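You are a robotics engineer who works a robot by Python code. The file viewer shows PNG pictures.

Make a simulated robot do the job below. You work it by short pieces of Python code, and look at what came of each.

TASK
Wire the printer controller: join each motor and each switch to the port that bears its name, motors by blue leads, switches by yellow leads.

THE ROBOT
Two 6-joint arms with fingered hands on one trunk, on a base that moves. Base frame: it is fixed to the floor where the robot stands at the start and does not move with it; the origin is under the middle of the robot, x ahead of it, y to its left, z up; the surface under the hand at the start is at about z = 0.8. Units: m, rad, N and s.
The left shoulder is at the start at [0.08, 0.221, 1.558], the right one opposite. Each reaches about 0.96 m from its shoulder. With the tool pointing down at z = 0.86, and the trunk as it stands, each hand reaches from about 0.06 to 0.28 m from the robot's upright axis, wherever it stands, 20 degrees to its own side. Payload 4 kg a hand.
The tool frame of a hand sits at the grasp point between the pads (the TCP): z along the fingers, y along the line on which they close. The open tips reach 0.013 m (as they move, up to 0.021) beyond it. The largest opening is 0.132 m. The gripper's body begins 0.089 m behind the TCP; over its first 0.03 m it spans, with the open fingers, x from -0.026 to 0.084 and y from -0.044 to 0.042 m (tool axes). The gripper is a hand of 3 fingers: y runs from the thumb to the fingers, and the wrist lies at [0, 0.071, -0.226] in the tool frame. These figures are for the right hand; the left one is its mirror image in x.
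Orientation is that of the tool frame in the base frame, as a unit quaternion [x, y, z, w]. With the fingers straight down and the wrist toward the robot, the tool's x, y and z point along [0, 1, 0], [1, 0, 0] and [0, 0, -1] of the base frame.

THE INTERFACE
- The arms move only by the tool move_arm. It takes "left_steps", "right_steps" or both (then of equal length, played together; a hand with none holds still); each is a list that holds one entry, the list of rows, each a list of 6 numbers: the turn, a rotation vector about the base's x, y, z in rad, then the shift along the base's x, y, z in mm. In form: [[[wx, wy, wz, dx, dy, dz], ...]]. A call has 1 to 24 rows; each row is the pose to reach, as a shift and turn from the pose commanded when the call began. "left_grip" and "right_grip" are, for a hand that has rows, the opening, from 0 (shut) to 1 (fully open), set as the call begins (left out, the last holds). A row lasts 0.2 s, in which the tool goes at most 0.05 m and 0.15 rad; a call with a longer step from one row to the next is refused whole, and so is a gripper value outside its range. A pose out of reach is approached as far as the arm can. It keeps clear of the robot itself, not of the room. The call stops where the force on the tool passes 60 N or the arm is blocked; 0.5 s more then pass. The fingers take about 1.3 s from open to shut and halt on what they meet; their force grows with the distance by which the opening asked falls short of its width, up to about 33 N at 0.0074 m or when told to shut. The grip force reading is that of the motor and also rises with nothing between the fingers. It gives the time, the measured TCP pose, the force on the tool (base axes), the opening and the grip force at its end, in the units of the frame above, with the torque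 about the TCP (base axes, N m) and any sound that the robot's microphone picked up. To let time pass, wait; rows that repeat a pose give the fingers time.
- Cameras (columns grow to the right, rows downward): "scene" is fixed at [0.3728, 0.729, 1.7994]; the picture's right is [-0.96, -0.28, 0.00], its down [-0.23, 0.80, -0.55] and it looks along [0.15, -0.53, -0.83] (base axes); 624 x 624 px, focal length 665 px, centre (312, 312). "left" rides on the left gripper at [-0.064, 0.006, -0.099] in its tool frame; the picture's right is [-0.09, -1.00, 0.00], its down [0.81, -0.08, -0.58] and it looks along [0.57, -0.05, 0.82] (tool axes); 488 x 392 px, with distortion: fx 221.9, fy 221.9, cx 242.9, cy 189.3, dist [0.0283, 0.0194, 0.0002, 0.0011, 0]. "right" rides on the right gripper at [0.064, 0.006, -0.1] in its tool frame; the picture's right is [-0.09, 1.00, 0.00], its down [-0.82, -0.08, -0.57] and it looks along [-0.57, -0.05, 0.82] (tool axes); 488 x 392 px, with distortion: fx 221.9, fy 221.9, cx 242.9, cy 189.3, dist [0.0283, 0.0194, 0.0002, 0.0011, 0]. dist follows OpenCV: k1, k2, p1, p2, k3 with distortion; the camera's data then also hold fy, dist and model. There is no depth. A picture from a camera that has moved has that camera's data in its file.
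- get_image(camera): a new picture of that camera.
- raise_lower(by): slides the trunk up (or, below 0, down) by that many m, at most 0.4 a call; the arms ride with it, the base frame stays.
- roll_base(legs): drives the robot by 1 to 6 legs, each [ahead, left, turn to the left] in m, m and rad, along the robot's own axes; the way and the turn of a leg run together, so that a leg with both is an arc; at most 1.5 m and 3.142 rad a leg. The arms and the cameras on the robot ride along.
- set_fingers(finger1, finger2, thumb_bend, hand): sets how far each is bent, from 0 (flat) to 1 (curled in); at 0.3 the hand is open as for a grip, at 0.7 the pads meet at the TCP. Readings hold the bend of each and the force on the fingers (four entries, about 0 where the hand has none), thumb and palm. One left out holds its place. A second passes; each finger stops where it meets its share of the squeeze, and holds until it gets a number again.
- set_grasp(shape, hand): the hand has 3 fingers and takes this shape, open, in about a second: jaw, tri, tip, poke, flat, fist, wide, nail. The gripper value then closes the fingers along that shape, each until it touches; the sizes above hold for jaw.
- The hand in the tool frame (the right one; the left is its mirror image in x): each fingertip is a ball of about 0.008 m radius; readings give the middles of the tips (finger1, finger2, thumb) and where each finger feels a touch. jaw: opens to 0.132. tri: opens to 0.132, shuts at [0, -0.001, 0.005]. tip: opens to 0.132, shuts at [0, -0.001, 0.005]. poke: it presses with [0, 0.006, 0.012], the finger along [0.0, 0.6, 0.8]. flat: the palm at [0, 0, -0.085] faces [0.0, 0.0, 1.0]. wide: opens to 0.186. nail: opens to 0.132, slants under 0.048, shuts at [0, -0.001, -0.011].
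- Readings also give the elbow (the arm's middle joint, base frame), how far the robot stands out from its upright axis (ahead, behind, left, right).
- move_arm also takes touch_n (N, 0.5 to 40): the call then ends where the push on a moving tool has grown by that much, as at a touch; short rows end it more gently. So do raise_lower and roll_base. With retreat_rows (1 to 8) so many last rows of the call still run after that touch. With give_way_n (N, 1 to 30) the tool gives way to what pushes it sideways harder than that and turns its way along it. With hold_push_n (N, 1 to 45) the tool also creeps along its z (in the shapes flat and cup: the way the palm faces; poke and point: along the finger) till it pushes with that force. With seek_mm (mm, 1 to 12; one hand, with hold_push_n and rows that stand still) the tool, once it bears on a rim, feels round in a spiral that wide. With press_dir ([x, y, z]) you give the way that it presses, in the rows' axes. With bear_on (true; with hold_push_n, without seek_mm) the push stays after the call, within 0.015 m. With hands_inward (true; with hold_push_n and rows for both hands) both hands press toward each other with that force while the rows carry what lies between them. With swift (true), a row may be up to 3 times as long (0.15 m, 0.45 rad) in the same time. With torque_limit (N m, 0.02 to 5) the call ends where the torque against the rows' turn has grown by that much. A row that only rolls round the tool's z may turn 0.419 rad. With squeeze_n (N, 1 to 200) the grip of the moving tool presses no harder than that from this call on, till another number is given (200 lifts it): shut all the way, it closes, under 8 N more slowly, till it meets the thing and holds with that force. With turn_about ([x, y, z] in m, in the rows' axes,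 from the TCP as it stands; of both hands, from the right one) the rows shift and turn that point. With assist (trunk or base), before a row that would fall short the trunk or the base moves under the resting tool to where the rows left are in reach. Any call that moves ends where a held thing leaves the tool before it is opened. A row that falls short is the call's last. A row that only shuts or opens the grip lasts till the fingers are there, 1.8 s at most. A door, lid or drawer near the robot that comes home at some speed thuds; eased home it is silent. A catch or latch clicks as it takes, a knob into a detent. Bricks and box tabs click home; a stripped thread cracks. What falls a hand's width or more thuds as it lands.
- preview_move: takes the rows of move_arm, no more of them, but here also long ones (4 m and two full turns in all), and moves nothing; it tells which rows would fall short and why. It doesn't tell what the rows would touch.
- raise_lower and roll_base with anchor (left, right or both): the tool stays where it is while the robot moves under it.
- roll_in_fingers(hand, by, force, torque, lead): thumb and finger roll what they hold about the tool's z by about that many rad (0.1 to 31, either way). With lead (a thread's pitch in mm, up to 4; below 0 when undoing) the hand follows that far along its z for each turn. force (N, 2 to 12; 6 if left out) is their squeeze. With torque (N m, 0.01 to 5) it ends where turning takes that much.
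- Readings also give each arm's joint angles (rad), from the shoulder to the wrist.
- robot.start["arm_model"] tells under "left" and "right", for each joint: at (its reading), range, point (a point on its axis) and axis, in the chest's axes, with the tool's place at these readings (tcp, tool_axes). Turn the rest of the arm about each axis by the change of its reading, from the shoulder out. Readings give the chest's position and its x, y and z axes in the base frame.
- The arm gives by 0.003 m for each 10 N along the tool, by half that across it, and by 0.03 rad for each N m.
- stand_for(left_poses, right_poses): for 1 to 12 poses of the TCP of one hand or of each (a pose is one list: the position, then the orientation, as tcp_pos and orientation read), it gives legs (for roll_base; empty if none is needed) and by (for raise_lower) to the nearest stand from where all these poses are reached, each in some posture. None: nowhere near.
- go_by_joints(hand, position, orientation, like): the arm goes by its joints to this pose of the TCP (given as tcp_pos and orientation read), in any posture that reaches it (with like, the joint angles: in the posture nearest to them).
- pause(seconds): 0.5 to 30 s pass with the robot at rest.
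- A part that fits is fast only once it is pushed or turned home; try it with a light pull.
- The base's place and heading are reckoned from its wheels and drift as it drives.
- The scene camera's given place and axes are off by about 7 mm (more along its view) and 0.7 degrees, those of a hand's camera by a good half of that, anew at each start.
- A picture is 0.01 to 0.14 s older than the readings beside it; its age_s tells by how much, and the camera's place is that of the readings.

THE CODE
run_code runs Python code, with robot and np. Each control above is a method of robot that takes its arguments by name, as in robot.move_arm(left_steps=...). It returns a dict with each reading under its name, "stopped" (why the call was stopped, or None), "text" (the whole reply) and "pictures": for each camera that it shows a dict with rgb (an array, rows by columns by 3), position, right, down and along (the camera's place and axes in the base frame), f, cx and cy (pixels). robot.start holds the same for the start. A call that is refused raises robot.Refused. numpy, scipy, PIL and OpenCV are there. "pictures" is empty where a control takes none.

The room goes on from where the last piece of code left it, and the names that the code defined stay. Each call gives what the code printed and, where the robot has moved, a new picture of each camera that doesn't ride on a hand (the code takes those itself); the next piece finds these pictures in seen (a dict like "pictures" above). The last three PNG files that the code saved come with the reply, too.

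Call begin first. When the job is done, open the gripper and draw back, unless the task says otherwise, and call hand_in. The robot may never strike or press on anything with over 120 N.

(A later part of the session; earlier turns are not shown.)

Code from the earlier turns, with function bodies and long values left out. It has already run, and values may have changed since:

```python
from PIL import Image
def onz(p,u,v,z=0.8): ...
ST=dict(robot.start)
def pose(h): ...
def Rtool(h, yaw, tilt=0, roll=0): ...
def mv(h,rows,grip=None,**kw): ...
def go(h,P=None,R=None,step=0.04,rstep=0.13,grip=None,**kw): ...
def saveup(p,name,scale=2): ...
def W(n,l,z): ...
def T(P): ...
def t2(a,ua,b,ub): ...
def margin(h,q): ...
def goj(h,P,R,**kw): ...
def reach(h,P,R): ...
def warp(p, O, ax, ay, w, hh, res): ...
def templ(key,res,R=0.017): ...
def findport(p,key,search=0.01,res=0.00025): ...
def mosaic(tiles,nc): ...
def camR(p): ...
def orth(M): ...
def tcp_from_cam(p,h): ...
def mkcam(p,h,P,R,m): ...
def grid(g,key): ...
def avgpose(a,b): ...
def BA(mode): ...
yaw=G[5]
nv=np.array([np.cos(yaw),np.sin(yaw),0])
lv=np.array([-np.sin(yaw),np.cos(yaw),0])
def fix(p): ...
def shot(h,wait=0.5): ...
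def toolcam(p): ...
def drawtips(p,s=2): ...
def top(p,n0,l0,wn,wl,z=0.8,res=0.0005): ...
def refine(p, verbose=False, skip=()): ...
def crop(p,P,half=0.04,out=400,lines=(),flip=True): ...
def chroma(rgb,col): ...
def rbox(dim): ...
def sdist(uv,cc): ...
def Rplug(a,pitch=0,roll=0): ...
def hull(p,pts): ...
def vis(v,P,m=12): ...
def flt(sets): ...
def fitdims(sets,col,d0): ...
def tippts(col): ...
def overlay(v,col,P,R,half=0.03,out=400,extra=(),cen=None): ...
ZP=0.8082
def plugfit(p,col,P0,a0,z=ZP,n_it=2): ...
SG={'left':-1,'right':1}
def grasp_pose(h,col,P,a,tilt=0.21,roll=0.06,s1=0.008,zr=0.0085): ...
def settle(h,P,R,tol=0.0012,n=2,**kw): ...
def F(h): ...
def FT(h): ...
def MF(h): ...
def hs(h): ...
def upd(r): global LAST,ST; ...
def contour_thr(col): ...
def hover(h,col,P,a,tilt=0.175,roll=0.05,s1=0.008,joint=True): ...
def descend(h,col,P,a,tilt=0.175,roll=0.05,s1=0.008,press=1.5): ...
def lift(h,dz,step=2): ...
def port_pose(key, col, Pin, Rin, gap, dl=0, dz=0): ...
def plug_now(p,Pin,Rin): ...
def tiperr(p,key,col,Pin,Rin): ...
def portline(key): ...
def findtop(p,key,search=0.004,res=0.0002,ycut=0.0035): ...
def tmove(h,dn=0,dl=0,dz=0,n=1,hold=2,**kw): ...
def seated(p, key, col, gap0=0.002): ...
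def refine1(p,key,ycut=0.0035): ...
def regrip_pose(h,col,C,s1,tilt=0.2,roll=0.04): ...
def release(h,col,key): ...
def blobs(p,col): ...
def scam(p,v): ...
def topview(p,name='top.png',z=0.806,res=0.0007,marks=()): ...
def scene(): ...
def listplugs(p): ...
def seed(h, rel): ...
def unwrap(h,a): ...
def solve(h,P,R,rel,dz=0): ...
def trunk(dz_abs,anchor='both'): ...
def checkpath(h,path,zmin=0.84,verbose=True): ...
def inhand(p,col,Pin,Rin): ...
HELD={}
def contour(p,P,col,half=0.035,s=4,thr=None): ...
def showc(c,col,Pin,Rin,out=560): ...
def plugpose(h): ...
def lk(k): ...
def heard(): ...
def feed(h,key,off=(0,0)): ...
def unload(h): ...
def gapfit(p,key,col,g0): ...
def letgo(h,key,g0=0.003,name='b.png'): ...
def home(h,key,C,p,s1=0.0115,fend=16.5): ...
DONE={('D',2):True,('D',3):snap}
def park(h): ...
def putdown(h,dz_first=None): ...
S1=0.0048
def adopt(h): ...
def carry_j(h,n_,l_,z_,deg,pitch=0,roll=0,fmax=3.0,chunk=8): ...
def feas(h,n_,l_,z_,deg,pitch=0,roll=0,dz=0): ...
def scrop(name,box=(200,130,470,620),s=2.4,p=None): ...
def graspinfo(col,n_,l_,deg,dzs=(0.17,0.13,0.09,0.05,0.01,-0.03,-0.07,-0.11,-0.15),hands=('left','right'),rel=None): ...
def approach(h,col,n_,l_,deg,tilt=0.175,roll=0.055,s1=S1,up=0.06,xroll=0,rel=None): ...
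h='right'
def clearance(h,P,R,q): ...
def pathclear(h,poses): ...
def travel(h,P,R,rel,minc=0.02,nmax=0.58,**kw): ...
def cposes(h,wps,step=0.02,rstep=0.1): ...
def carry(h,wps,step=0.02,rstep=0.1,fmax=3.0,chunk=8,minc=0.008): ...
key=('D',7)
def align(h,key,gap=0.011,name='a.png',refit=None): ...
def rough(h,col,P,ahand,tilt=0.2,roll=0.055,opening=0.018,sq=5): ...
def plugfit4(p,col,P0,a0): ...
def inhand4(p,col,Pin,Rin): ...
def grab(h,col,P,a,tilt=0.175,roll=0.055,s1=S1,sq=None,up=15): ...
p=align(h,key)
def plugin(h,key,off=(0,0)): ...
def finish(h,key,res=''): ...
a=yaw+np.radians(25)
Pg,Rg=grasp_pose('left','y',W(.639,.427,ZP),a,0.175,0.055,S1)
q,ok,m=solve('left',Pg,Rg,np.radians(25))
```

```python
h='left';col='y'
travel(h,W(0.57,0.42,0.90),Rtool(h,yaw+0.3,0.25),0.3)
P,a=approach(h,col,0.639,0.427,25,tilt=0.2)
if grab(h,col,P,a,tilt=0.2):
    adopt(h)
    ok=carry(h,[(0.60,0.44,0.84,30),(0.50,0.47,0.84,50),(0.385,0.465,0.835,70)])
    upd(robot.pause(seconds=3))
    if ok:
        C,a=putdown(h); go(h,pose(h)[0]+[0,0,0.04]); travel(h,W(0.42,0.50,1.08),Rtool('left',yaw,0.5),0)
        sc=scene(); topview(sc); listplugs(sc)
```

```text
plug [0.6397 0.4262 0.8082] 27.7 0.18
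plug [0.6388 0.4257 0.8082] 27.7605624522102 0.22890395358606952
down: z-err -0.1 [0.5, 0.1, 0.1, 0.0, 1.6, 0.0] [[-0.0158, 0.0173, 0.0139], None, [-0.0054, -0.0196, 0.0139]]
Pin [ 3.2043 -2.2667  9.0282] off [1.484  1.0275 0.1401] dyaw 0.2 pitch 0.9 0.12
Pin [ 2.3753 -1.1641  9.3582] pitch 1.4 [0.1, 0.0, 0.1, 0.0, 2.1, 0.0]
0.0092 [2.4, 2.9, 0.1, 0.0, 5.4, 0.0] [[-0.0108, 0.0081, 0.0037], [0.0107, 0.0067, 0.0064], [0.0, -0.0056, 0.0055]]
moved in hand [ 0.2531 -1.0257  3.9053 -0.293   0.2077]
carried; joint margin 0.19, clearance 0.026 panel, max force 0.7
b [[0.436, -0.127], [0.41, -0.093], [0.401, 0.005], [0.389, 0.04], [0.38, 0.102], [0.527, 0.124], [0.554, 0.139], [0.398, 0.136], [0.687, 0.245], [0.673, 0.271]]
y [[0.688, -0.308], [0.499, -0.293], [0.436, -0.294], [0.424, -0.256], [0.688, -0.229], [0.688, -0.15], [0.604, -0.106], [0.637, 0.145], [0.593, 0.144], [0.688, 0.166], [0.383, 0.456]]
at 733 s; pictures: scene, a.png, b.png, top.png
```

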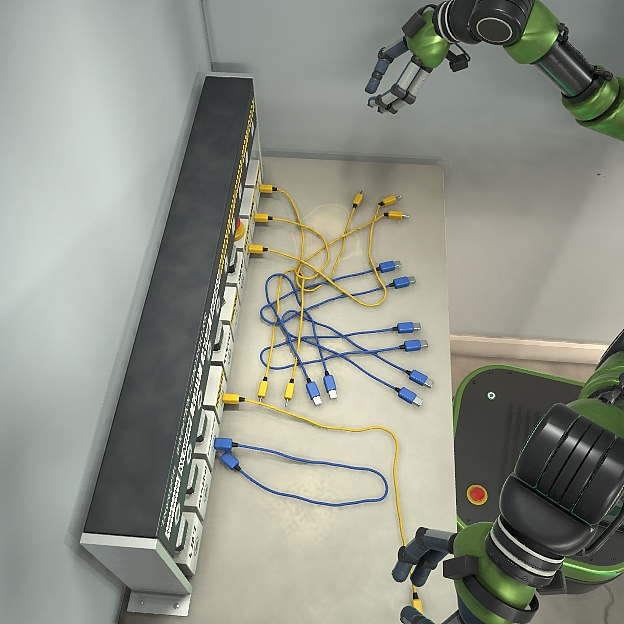

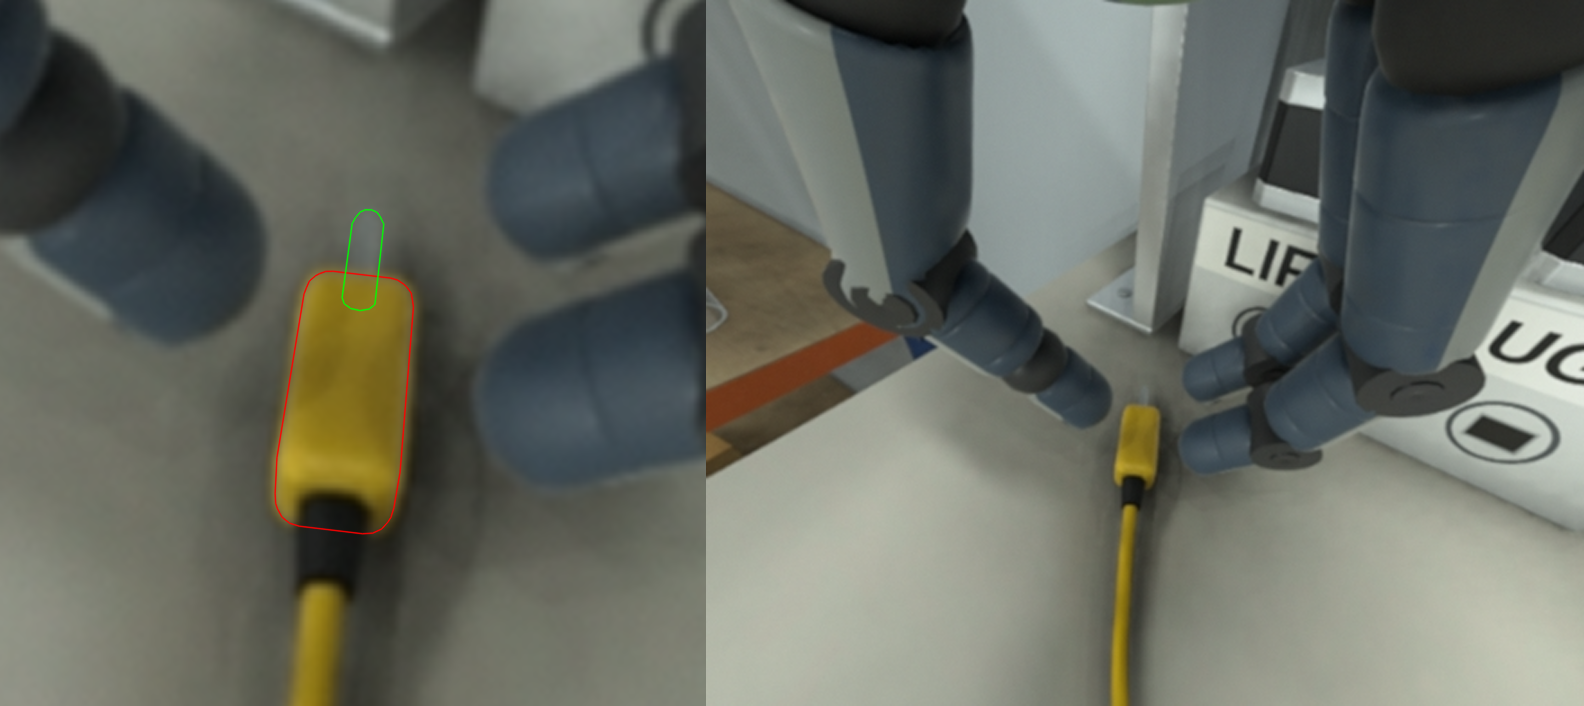

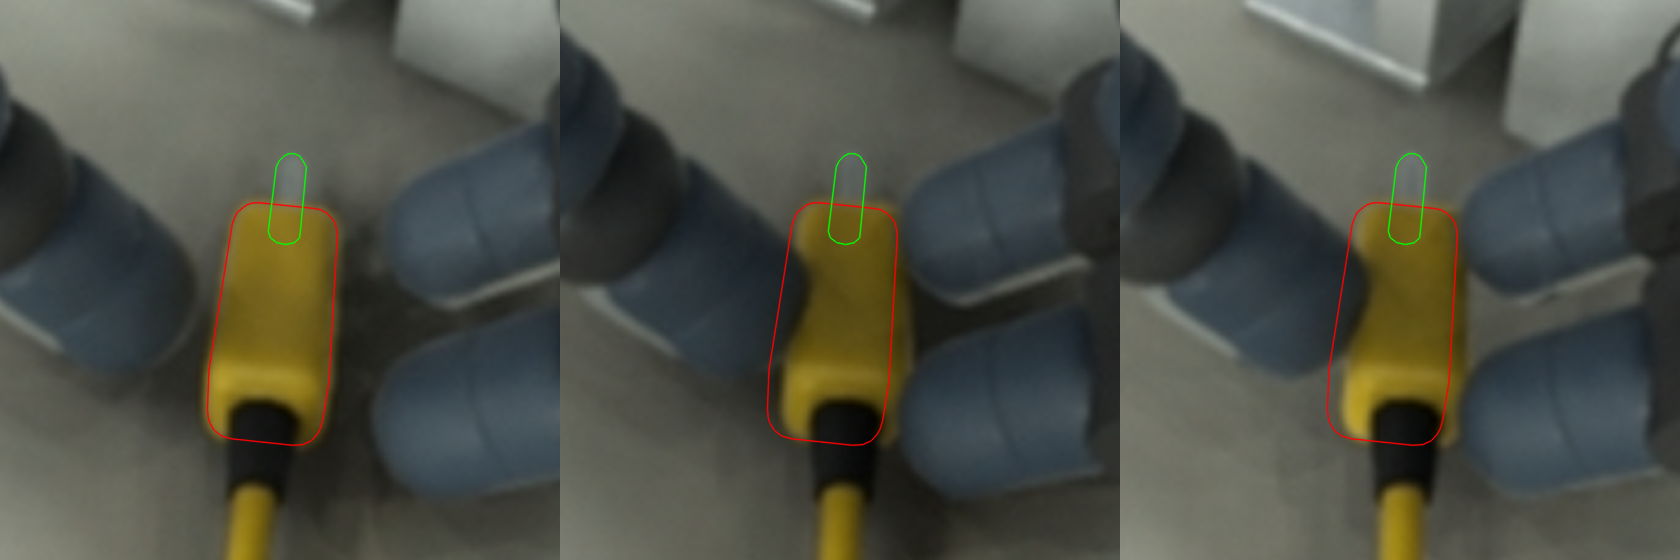

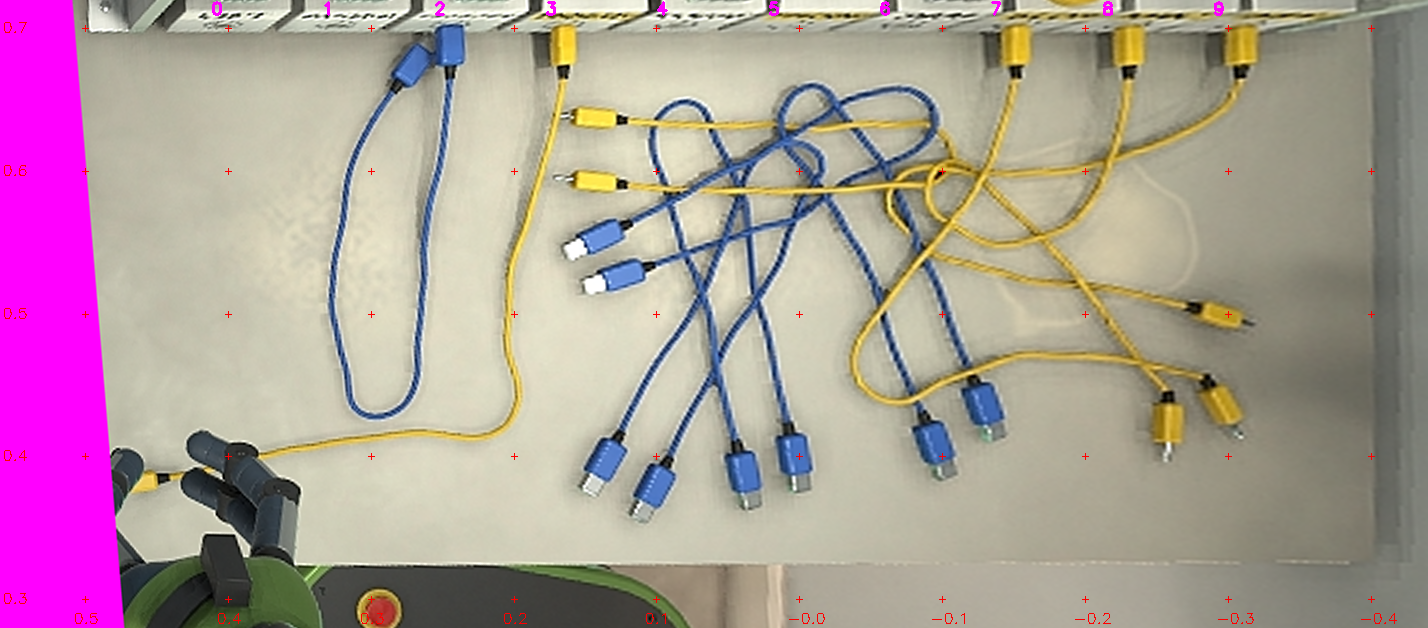

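```python
def touchdown(h,maxn=25,thr=0.8,st=0.7):
    for i in range(maxn):
        mv(h,[[0,0,0,0,0,-st]]*2)
        if sum(ST[h+'_finger forces'])>thr: break
    print('touch z',pose(h)[0][2],ST[h+'_finger forces'],LAST.get(h+'_touch'))
R=Rtool(h,yaw,0.15,-0.06)
travel(h,W(0.61,0.286,0.87),R,0,grip=0.003/0.132)
go(h,W(0.615,0.286,0.83),R,step=0.01); p=shot(h); saveup(p,'a.png')
go(h,W(0.615,0.286,0.820),R,step=0.003); touchdown(h,8); mv(h,[[0,0,0,0,0,0.4]]*2)
tmove(h,-8,45,0,n=10); print(ST[h+'_finger forces'],T(MF(h))); p1=shot(h,0)
tmove(h,-22,45,0,n=10); print(ST[h+'_finger forces'],T(MF(h))); p2=shot(h,0)
Image.fromarray(np.hstack([p['rgb'][::-1,::-1],p1['rgb'][::-1,::-1],p2['rgb'][::-1,::-1]])).save('a.png')
```

```text
touch z 0.815 [0.7, 0.0, 0.0, 0.1, 0.8, 0.0] [[-0.0162, 0.0083, 0.015], None, [-0.0053, -0.0113, 0.0155]]
[0.0, 0.0, 0.1, 0.0, 1.3, 0.1] [ 0.1556 -0.6716  1.56  ]
[0.1, 0.0, 0.1, 0.1, 0.0, 0.1] [-0.0377  0.0684  0.38  ]
at 748 s; pictures: scene, a.png
```

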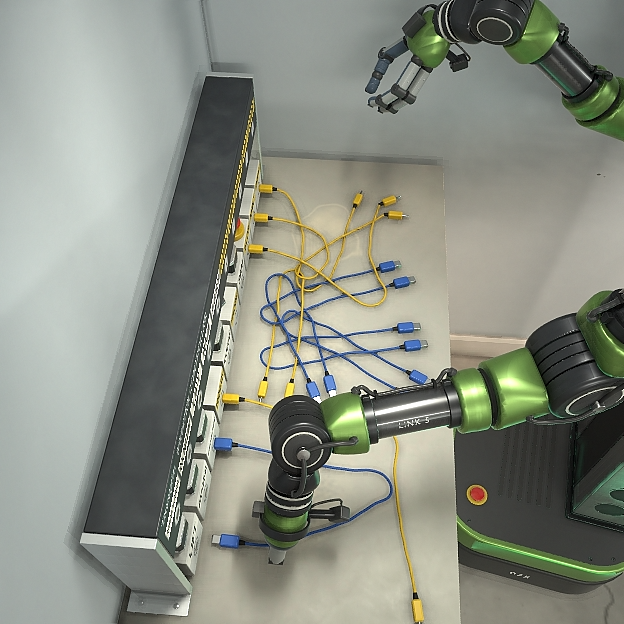

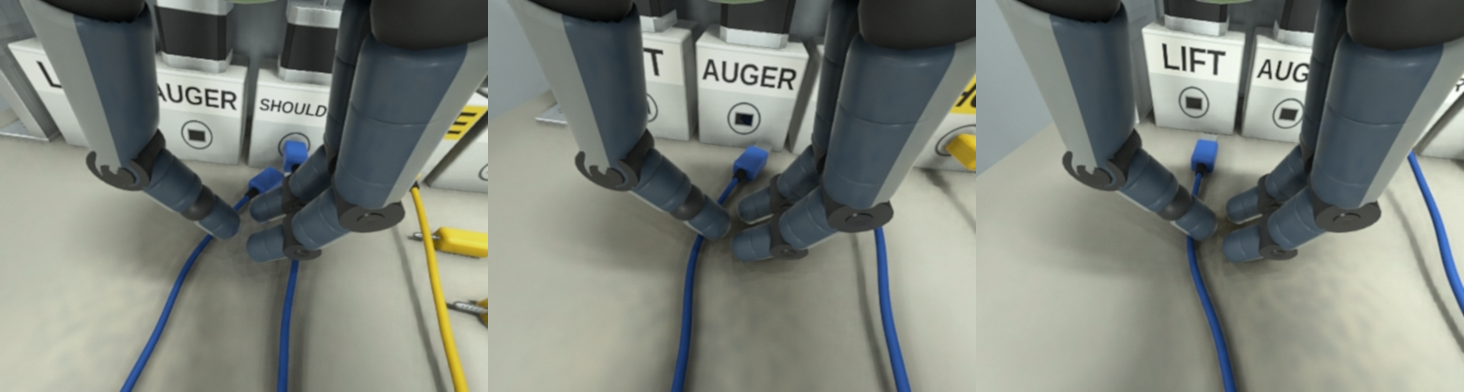

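```python
tmove(h,0,-4,2); lift(h,35,8)
col='b'
sc=scene(); listplugs(sc)
c=[T(onz(sc,u,v,ZP)) for u,v in blobs(sc,'b')]; c=[x for x in c if x[1]>0.33 and x[0]>0.55][0]; print(c)
P,a=approach(h,col,c[0],c[1],0,tilt=0.19,up=0.045)
if grab(h,col,P,a,tilt=0.19):
    ok=carry(h,[(0.62,0.41,0.84,10),(0.55,0.46,0.84,40),(0.475,0.475,0.835,60)],minc=0.004)
    upd(robot.pause(seconds=3))
    if ok:
        C,a=putdown(h); go(h,pose(h)[0]+[0,0,0.04]); travel(h,W(0.42,0.50,1.08),Rtool('left',yaw,0.5),0)
        sc=scene(); topview(sc); listplugs(sc)
```

```text
b [[0.436, -0.127], [0.41, -0.093], [0.401, 0.005], [0.389, 0.04], [0.53, 0.117], [0.688, 0.245], [0.656, 0.394]]
y [[0.688, -0.308], [0.499, -0.293], [0.436, -0.294], [0.424, -0.257], [0.688, -0.229], [0.688, -0.15], [0.604, -0.106], [0.637, 0.144], [0.688, 0.166], [0.382, 0.464]]
[0.6563 0.3941 0.8082]
plug [0.6575 0.3938 0.8082] 3.1 0.17
plug [0.6569 0.3943 0.8082] 3.209359773341438 0.18000668940590003
down: z-err 1.0 [0.2, 0.0, 0.0, 0.0, 1.9, 0.0] [None, None, [-0.0043, -0.023, 0.0151]]
Pin [ 2.26   -0.1068  9.5293] off [ 0.575  -1.1017 -0.686 ] dyaw -1.1 pitch 2.2 0.25
Pin [ 1.8665 -1.6903  9.5995] pitch 2.3 [0.1, 0.0, 0.0, 0.1, 2.7, 0.0]
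0.0132 [2.0, 2.1, 0.0, 0.1, 4.2, 0.1] [[-0.0101, 0.0092, 0.0049], [0.0101, 0.0074, 0.0055], [-0.0001, -0.0097, 0.0052]]
moved in hand [ 0.3711 -0.9121  1.9155  2.4147  0.2177]
carried; joint margin 0.22, clearance 0.032 panel, max force 0.7
b [[0.436, -0.127], [0.41, -0.093], [0.401, 0.005], [0.389, 0.04], [0.38, 0.102], [0.527, 0.124], [0.554, 0.139], [0.398, 0.136], [0.688, 0.245], [0.474, 0.474]]
y [[0.688, -0.308], [0.499, -0.293], [0.436, -0.294], [0.424, -0.256], [0.688, -0.229], [0.688, -0.15], [0.603, -0.107], [0.637, 0.145], [0.593, 0.144], [0.688, 0.166], [0.386, 0.447]]
at 783 s; pictures: scene, a.png, b.png, top.png
```

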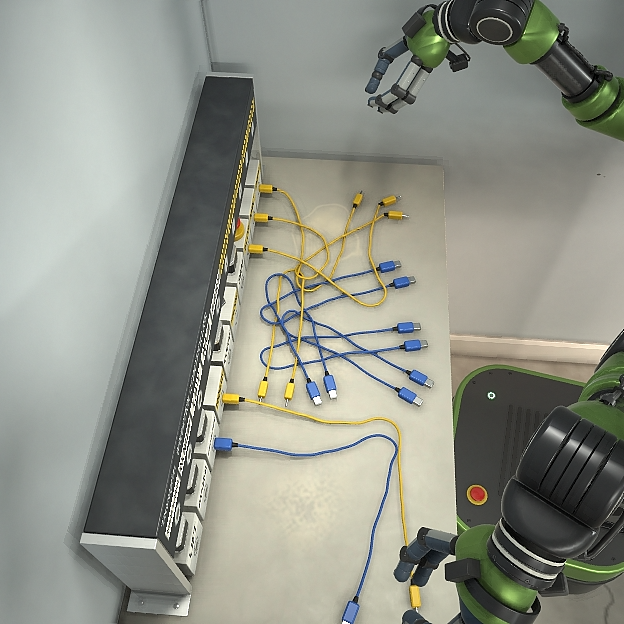

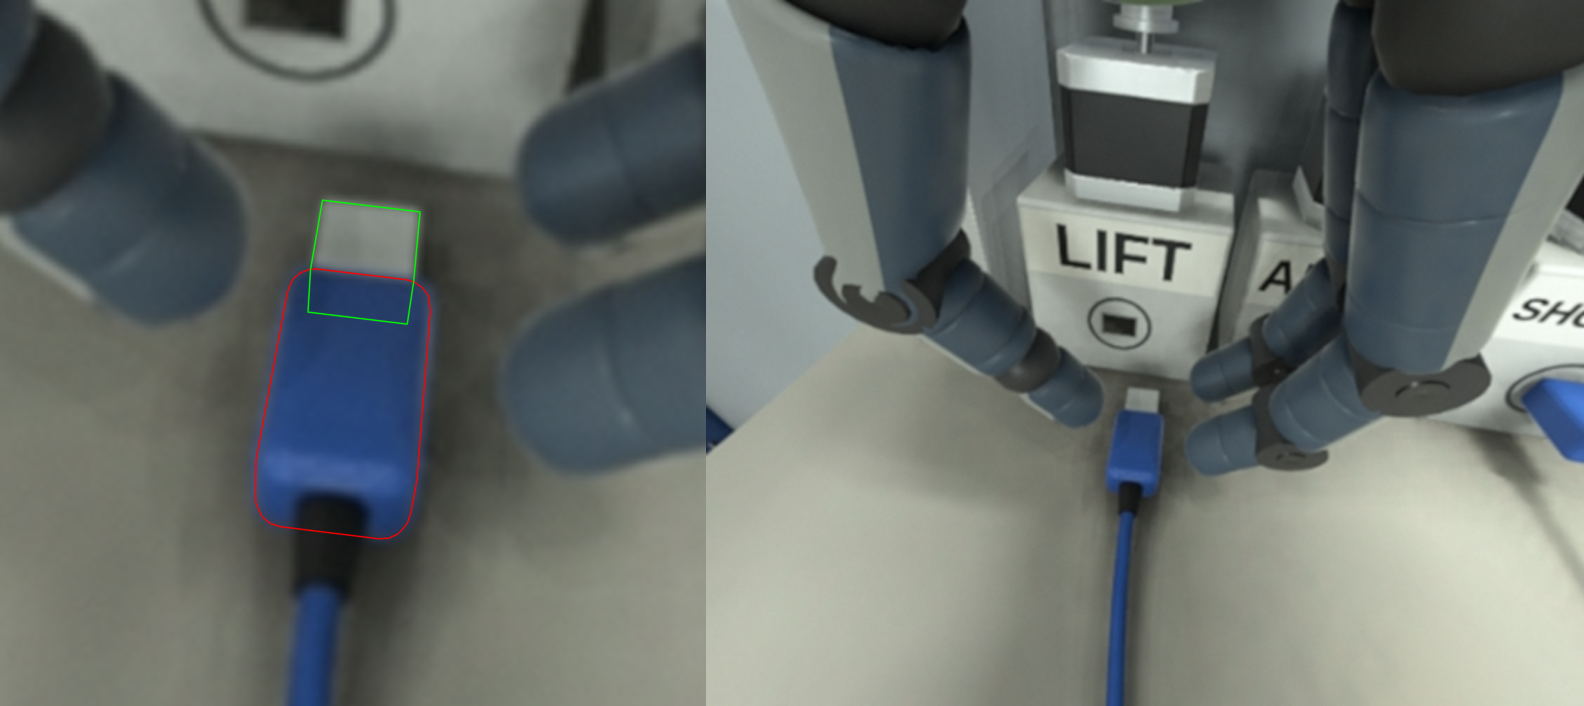

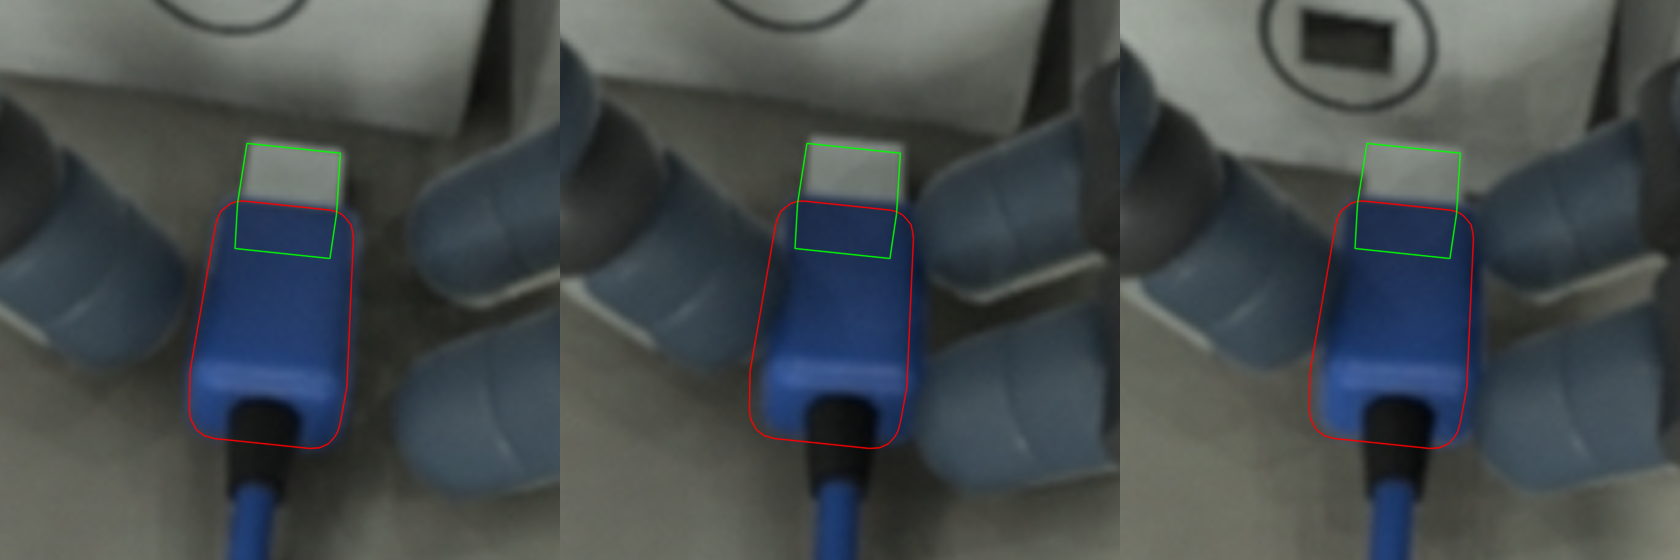

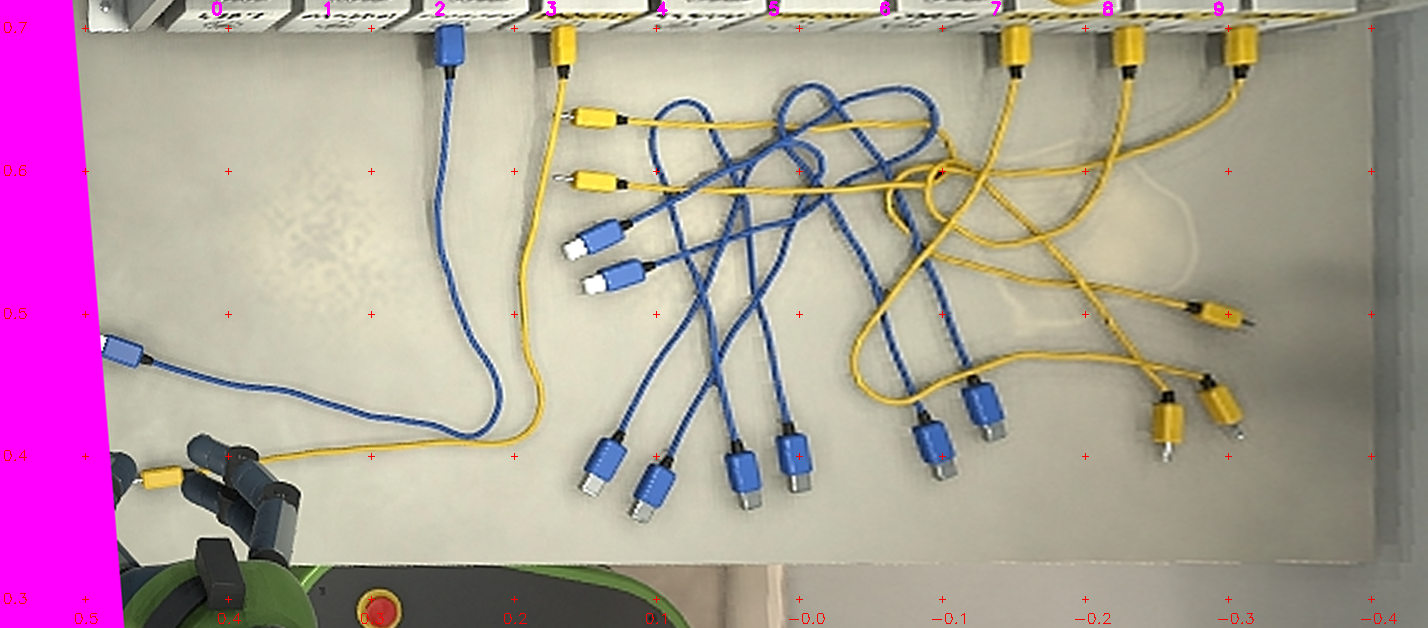

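```python
trunk(-0.02)
h='right'
ims=[]
mv(h,[[0]*6],grip=1)
for n_,l_,dy in[(0.585,0.03,0.45),(0.585,-0.075,0.3),(0.50,0.03,0.45)]:
    R=Rtool(h,yaw+dy,0.1); P=W(n_,l_,0.86)
    if not ims: travel(h,P,R,dy)
    else: go(h,P,R)
    p=shot(h); im=warp(p,W(n_+0.015,l_,0.808),-lv,-nv,1100,900,0.00016); ims.append(im)
for im,nm in zip(ims,'abc'): Image.fromarray(im).save(nm+'.png')
```

```text
at 793 s; pictures: scene, a.png, b.png, c.png
```

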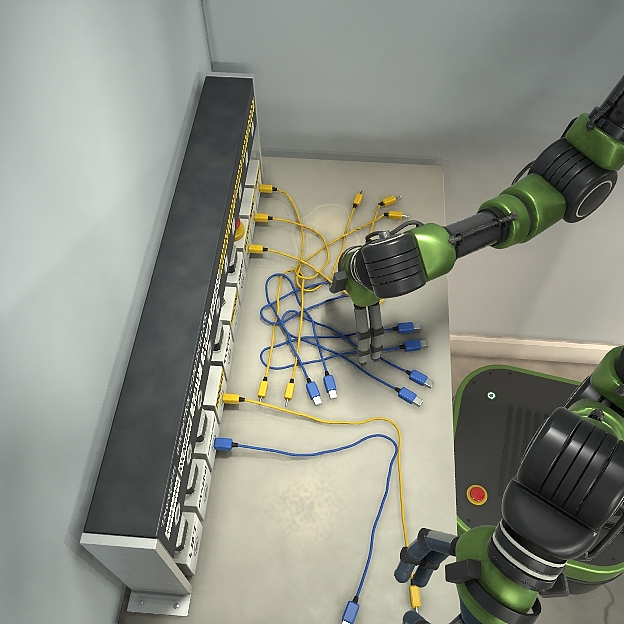

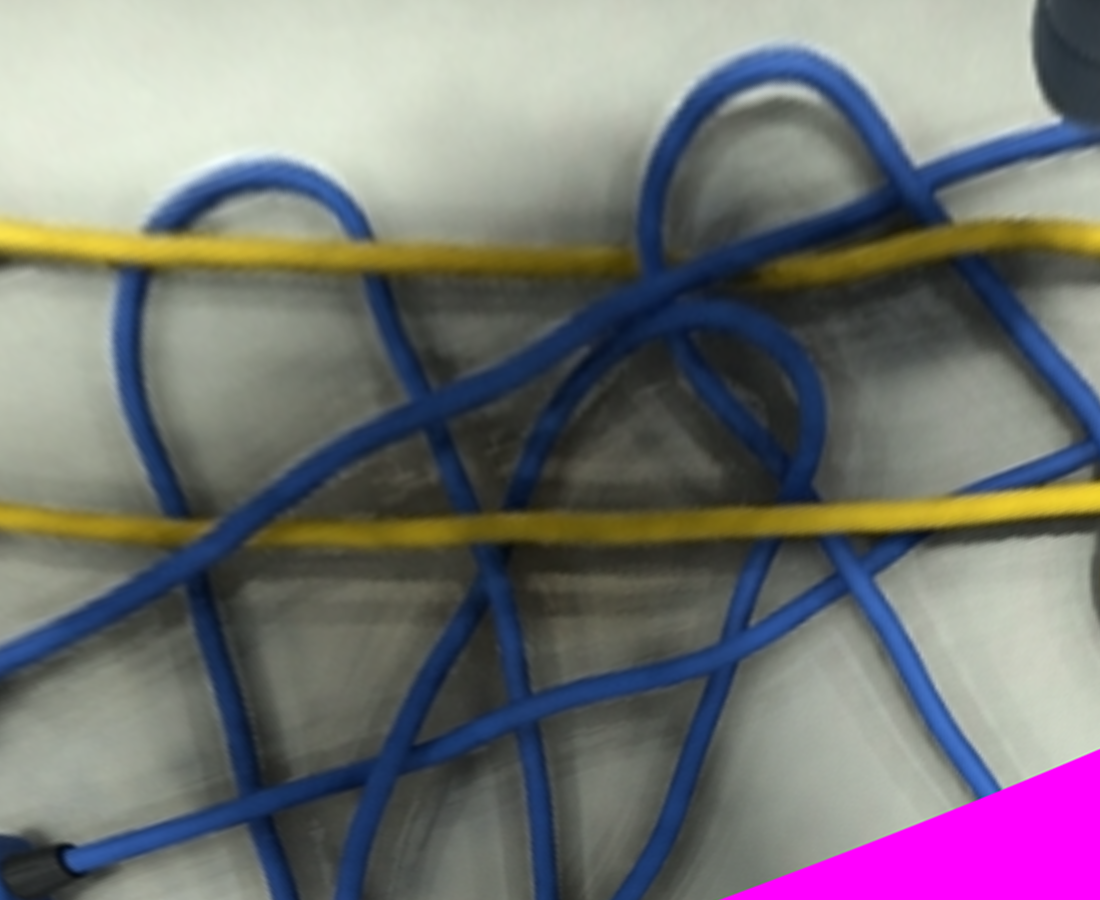

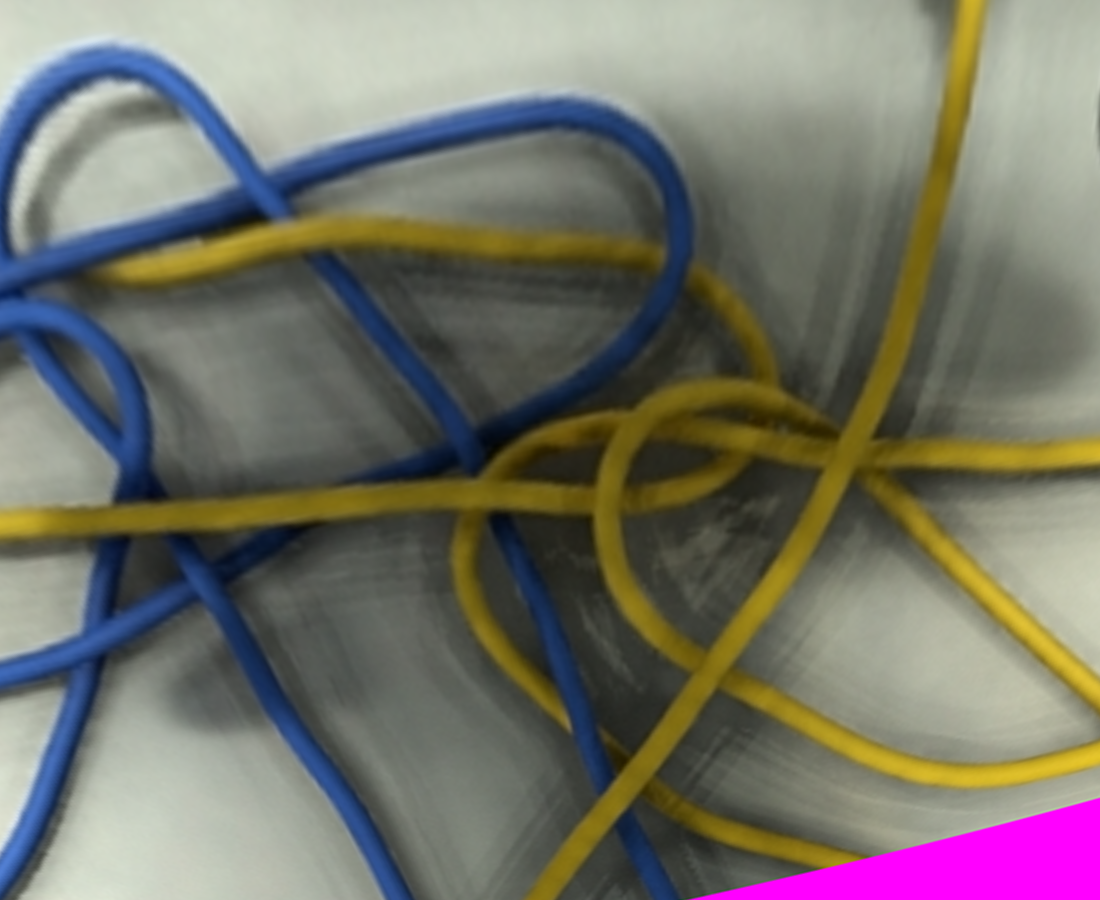

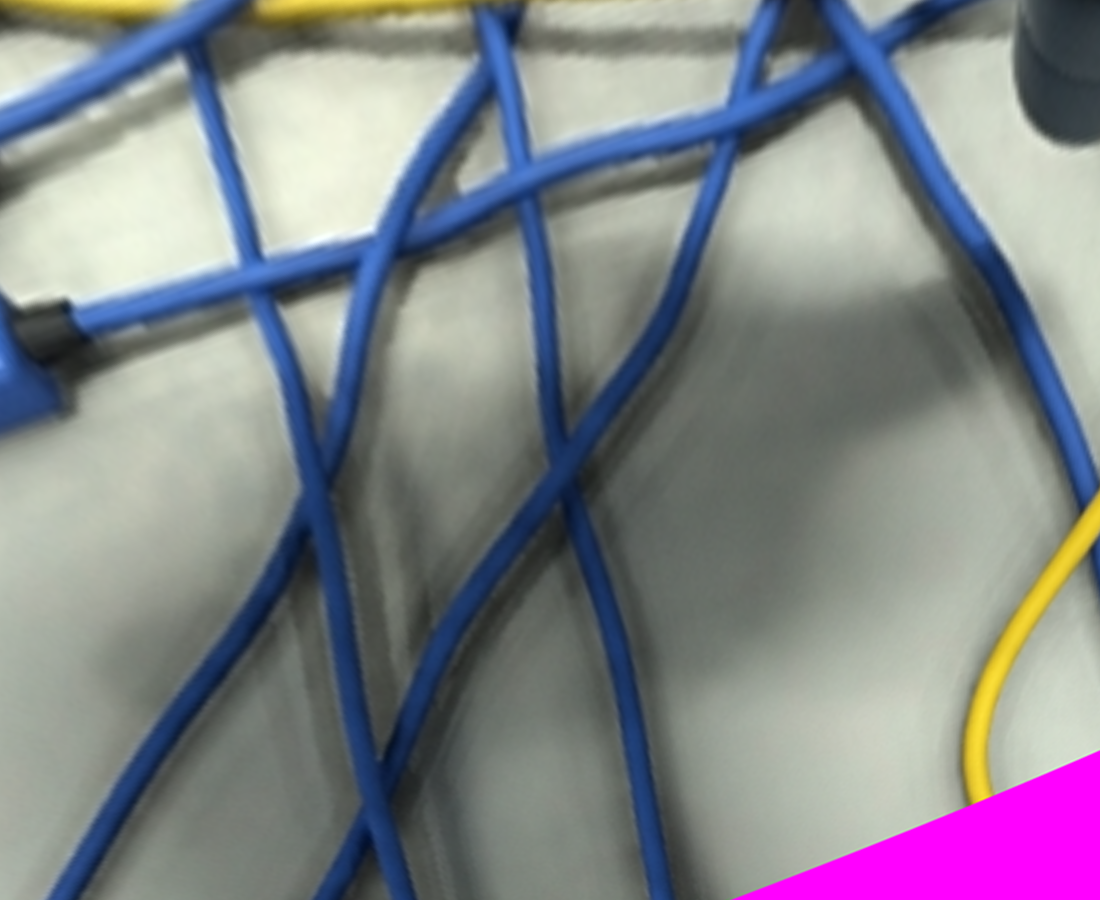

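```python
mv('right',[[0]*6],grip=0.2); park('right')
def nudge(h,n_,l_,dn,dl,ztop=0.8145,rel=0.0,tilt=0.45,press=1.3):
    R=Rtool(h,yaw+rel,tilt,-SG[h]*0.1); tip=np.array([0.012*SG[h],0.009,0.005])
    P=W(n_,l_,ztop+0.0085)-R@tip
    travel(h,P+[0,0,0.04],R,rel,grip=0.002/0.132); go(h,P+[0,0,0.004],R,step=0.008)
    touchdown(h,12,press)
    tmove(h,dn,dl,0,n=int(max(2,np.hypot(dn,dl)/4))); print(ST[h+'_finger forces']); lift(h,30,6)
h='left'
nudge(h,0.527,0.124,-17,-4)
graspinfo('b',.554,.139,114,dzs=np.arange(0.06,0.15,0.01),hands=('left',))
p=shot(h); saveup(p,'a.png')
```

```text
touch z 0.8333 [6.6, 0.1, 0.1, 0.0, 0.0, 0.0] [[-0.0121, 0.0009, 0.0094], None, None]
[0.1, 0.0, 0.0, 0.0, 0.0, 0.0]
b 0.554 0.139 114 l: [0.07] 0.03/-- q7 0.7; [0.08] 0.07/-- q7 0.6; [0.09] 0.11/-- q7 0.6; [0.10] 0.16/-- q7 0.6; [0.11] 0.21/0.03 q7 0.6; [0.12] 0.27/0.07 q7 0.6; [0.13] 0.14/0.11 q7 0.6;
at 819 s; pictures: scene, a.png
```

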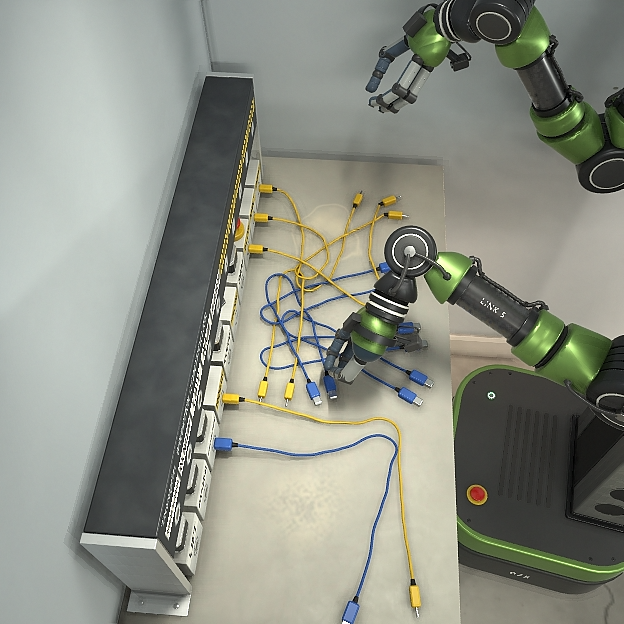

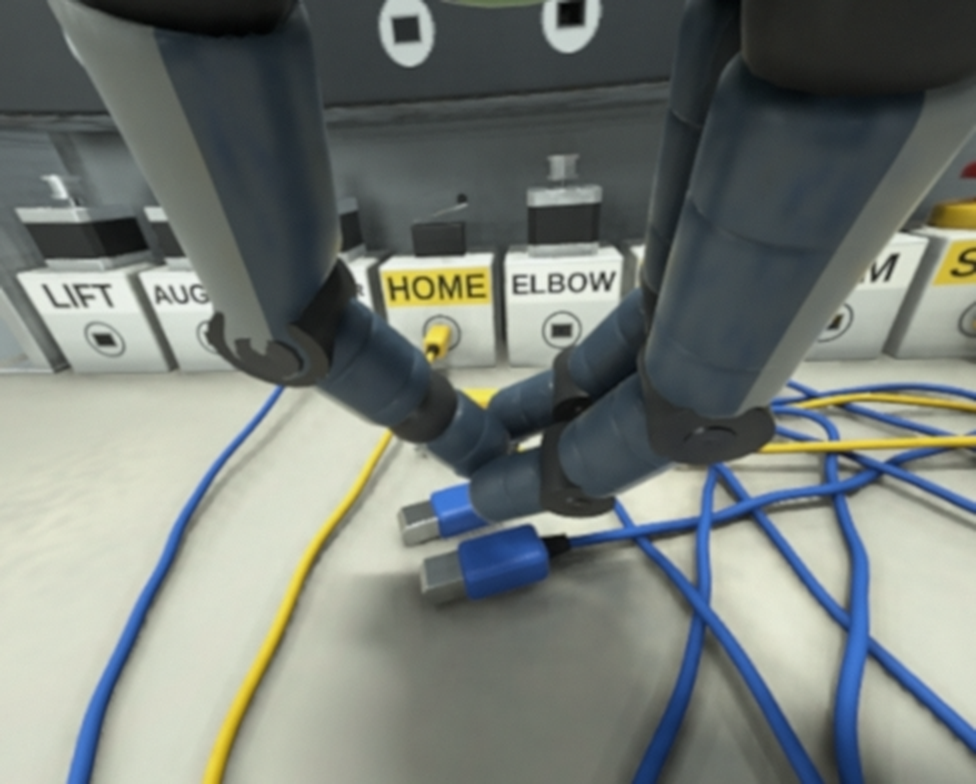

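```python
go(h,pose(h)[0]+[0,0,0.03],grip=0.2)
trunk(0.118)
col='b'
P,a=approach(h,col,0.554,0.139,114,xroll=0.2)
p=shot(h); P2,a2,e=plugfit(p,col,W(0.525,0.124,ZP),yaw+np.radians(110)); print(T(P2),np.degrees(a2-yaw),e,'rel',Rplug(a).T@(P2-P))
```

```text
plug [0.5542 0.1407 0.8082] 115.3 0.11
plug [0.5535 0.1407 0.8082] 115.16795049133394 0.198881189363874
[0.5283 0.1186 0.8082] 107.43292893503065 0.6242591790319238 rel [-0.0093  0.0321  0.    ]
at 832 s; pictures: scene, a.png
```

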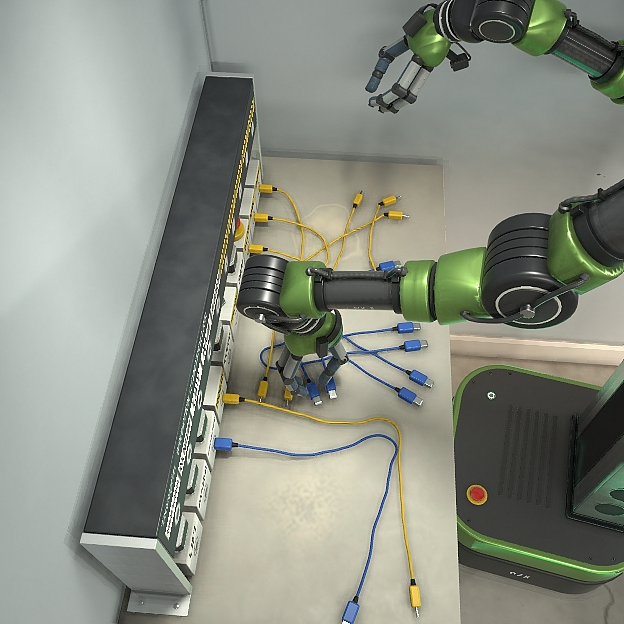

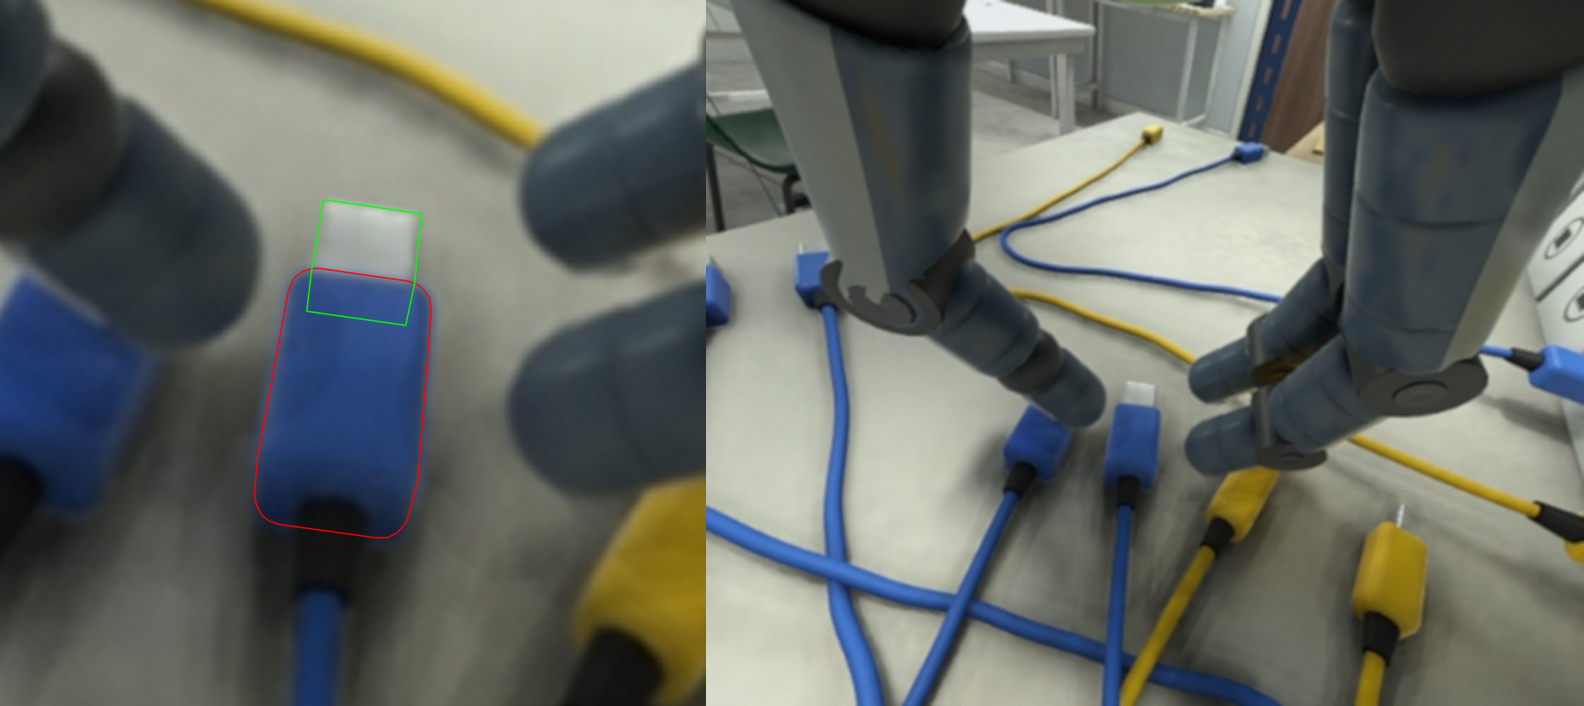

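```python
mv(h,[[0]*6]*3,grip=0.0205/0.132)
Pg,Rg=grasp_pose(h,col,P,a,0.175,0.055,S1)
go(h,Pg+[0,0,0.014],Rg,step=0.005)
for i in range(16):
    mv(h,[[0,0,0,0,0,-1.0]]*2); ze=(pose(h)[0][2]-Pg[2])*1000
    print(round(ze,1),ST[h+'_finger forces'],LAST.get(h+'_touch'))
    if sum(ST[h+'_finger forces'])>3 or ze<1: break
p=shot(h); saveup(p,'a.png')
```

```text
12.8 [0.0, 0.0, 0.0, 0.0, 0.2, 0.0] None
9.9 [0.0, 0.1, 0.0, 0.0, 0.3, 0.0] None
10.1 [0.0, 0.0, 0.0, 0.0, 0.3, 0.0] None
9.4 [0.1, 0.0, 0.0, 0.0, 0.3, 0.0] None
7.5 [0.0, 0.1, 0.0, 0.0, 0.2, 0.1] None
7.1 [0.1, 0.0, 0.0, 0.0, 0.1, 0.0] None
6.1 [0.2, 0.0, 0.1, 0.0, 0.1, 0.0] None
4.3 [0.2, 0.0, 0.0, 0.0, 0.0, 0.1] None
4.8 [0.2, 0.1, 0.0, 0.1, 0.2, 0.0] None
2.2 [0.2, 0.0, 0.0, 0.1, 0.2, 0.0] None
2.2 [0.3, 0.0, 0.0, 0.0, 0.2, 0.0] None
0.6 [0.1, 0.1, 0.0, 0.0, 0.1, 0.0] None
at 841 s; pictures: scene, a.png
```

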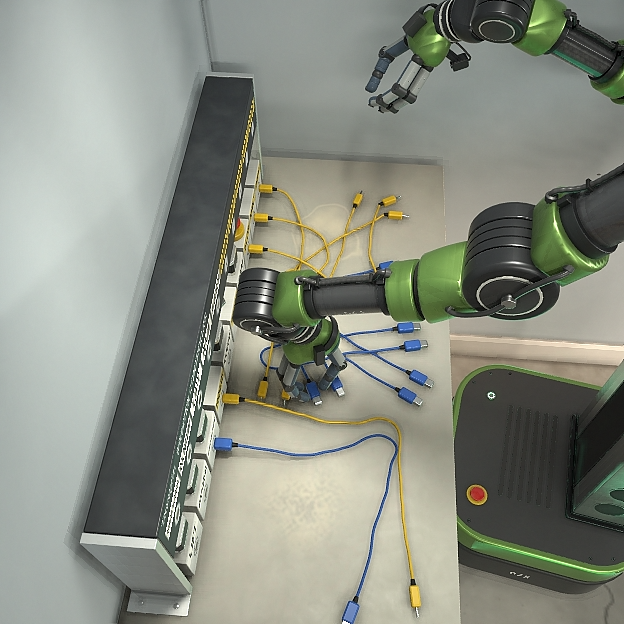

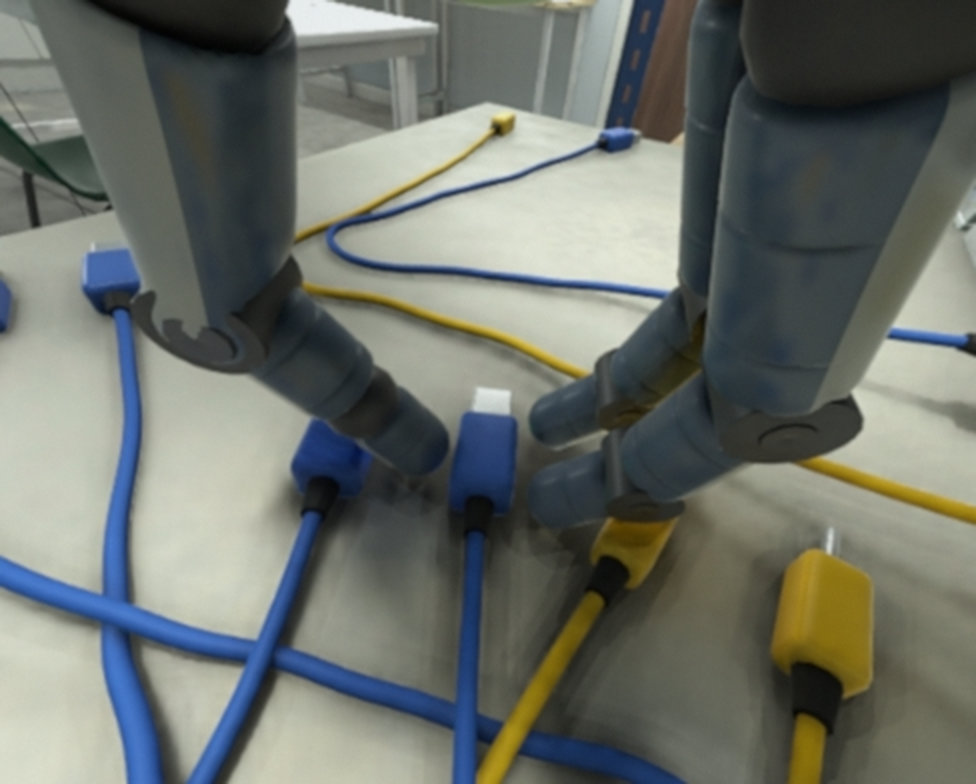

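```python
ok=grab(h,col,P,a)
if ok:
    ok=carry(h,[(0.56,0.135,0.845,105,0,-8),(0.585,0.11,0.86,55,0,-8),(0.60,lk(4),0.86,15,0,0)])
    trunk(0.04)
    key=('D',4)
    if ok: ok=carry(h,[(0.635,lk(4),0.84,0)])
    if ok: p=align(h,key)
```

```text
down: z-err 0.5 [0.2, 0.1, 0.1, 0.1, 1.6, 0.0] [None, None, [-0.0048, -0.0217, 0.0143]]
Pin [ 2.2023 -1.0515  9.1604] off [ 0.4382 -0.2372 -0.5722] dyaw 0.9 pitch -0.0 0.36
Pin [ 2.2875 -1.077   9.0271] pitch 0.0 [0.2, 0.0, 0.0, 0.0, 0.0, 0.0]
0.0136 [3.5, 3.1, 0.0, 0.0, 6.5, 0.0] [[-0.0112, 0.0075, 0.0052], [0.0111, 0.0075, 0.0063], [0.0001, -0.0102, 0.0044]]
moved in hand [0.6546 0.6412 1.6451 2.6125 0.1689]
carried; joint margin 0.08, clearance 0.018 panel, max force 1.2
carried; joint margin 0.20, clearance 0.047 panel, max force 0.8
PLUG MOVED IN HAND [-1.7669  1.2667  7.4145  0.4665] [0.3974 0.5798 1.8535 0.254 ] [3.2, 3.1, 0.1, 0.1, 6.5, 0.0] [[-0.0106, 0.0085, 0.0051], [0.0102, 0.0076, 0.0067], [0.0004, -0.0106, 0.0042]]
at 860 s; pictures: scene, b.png, a.png
```

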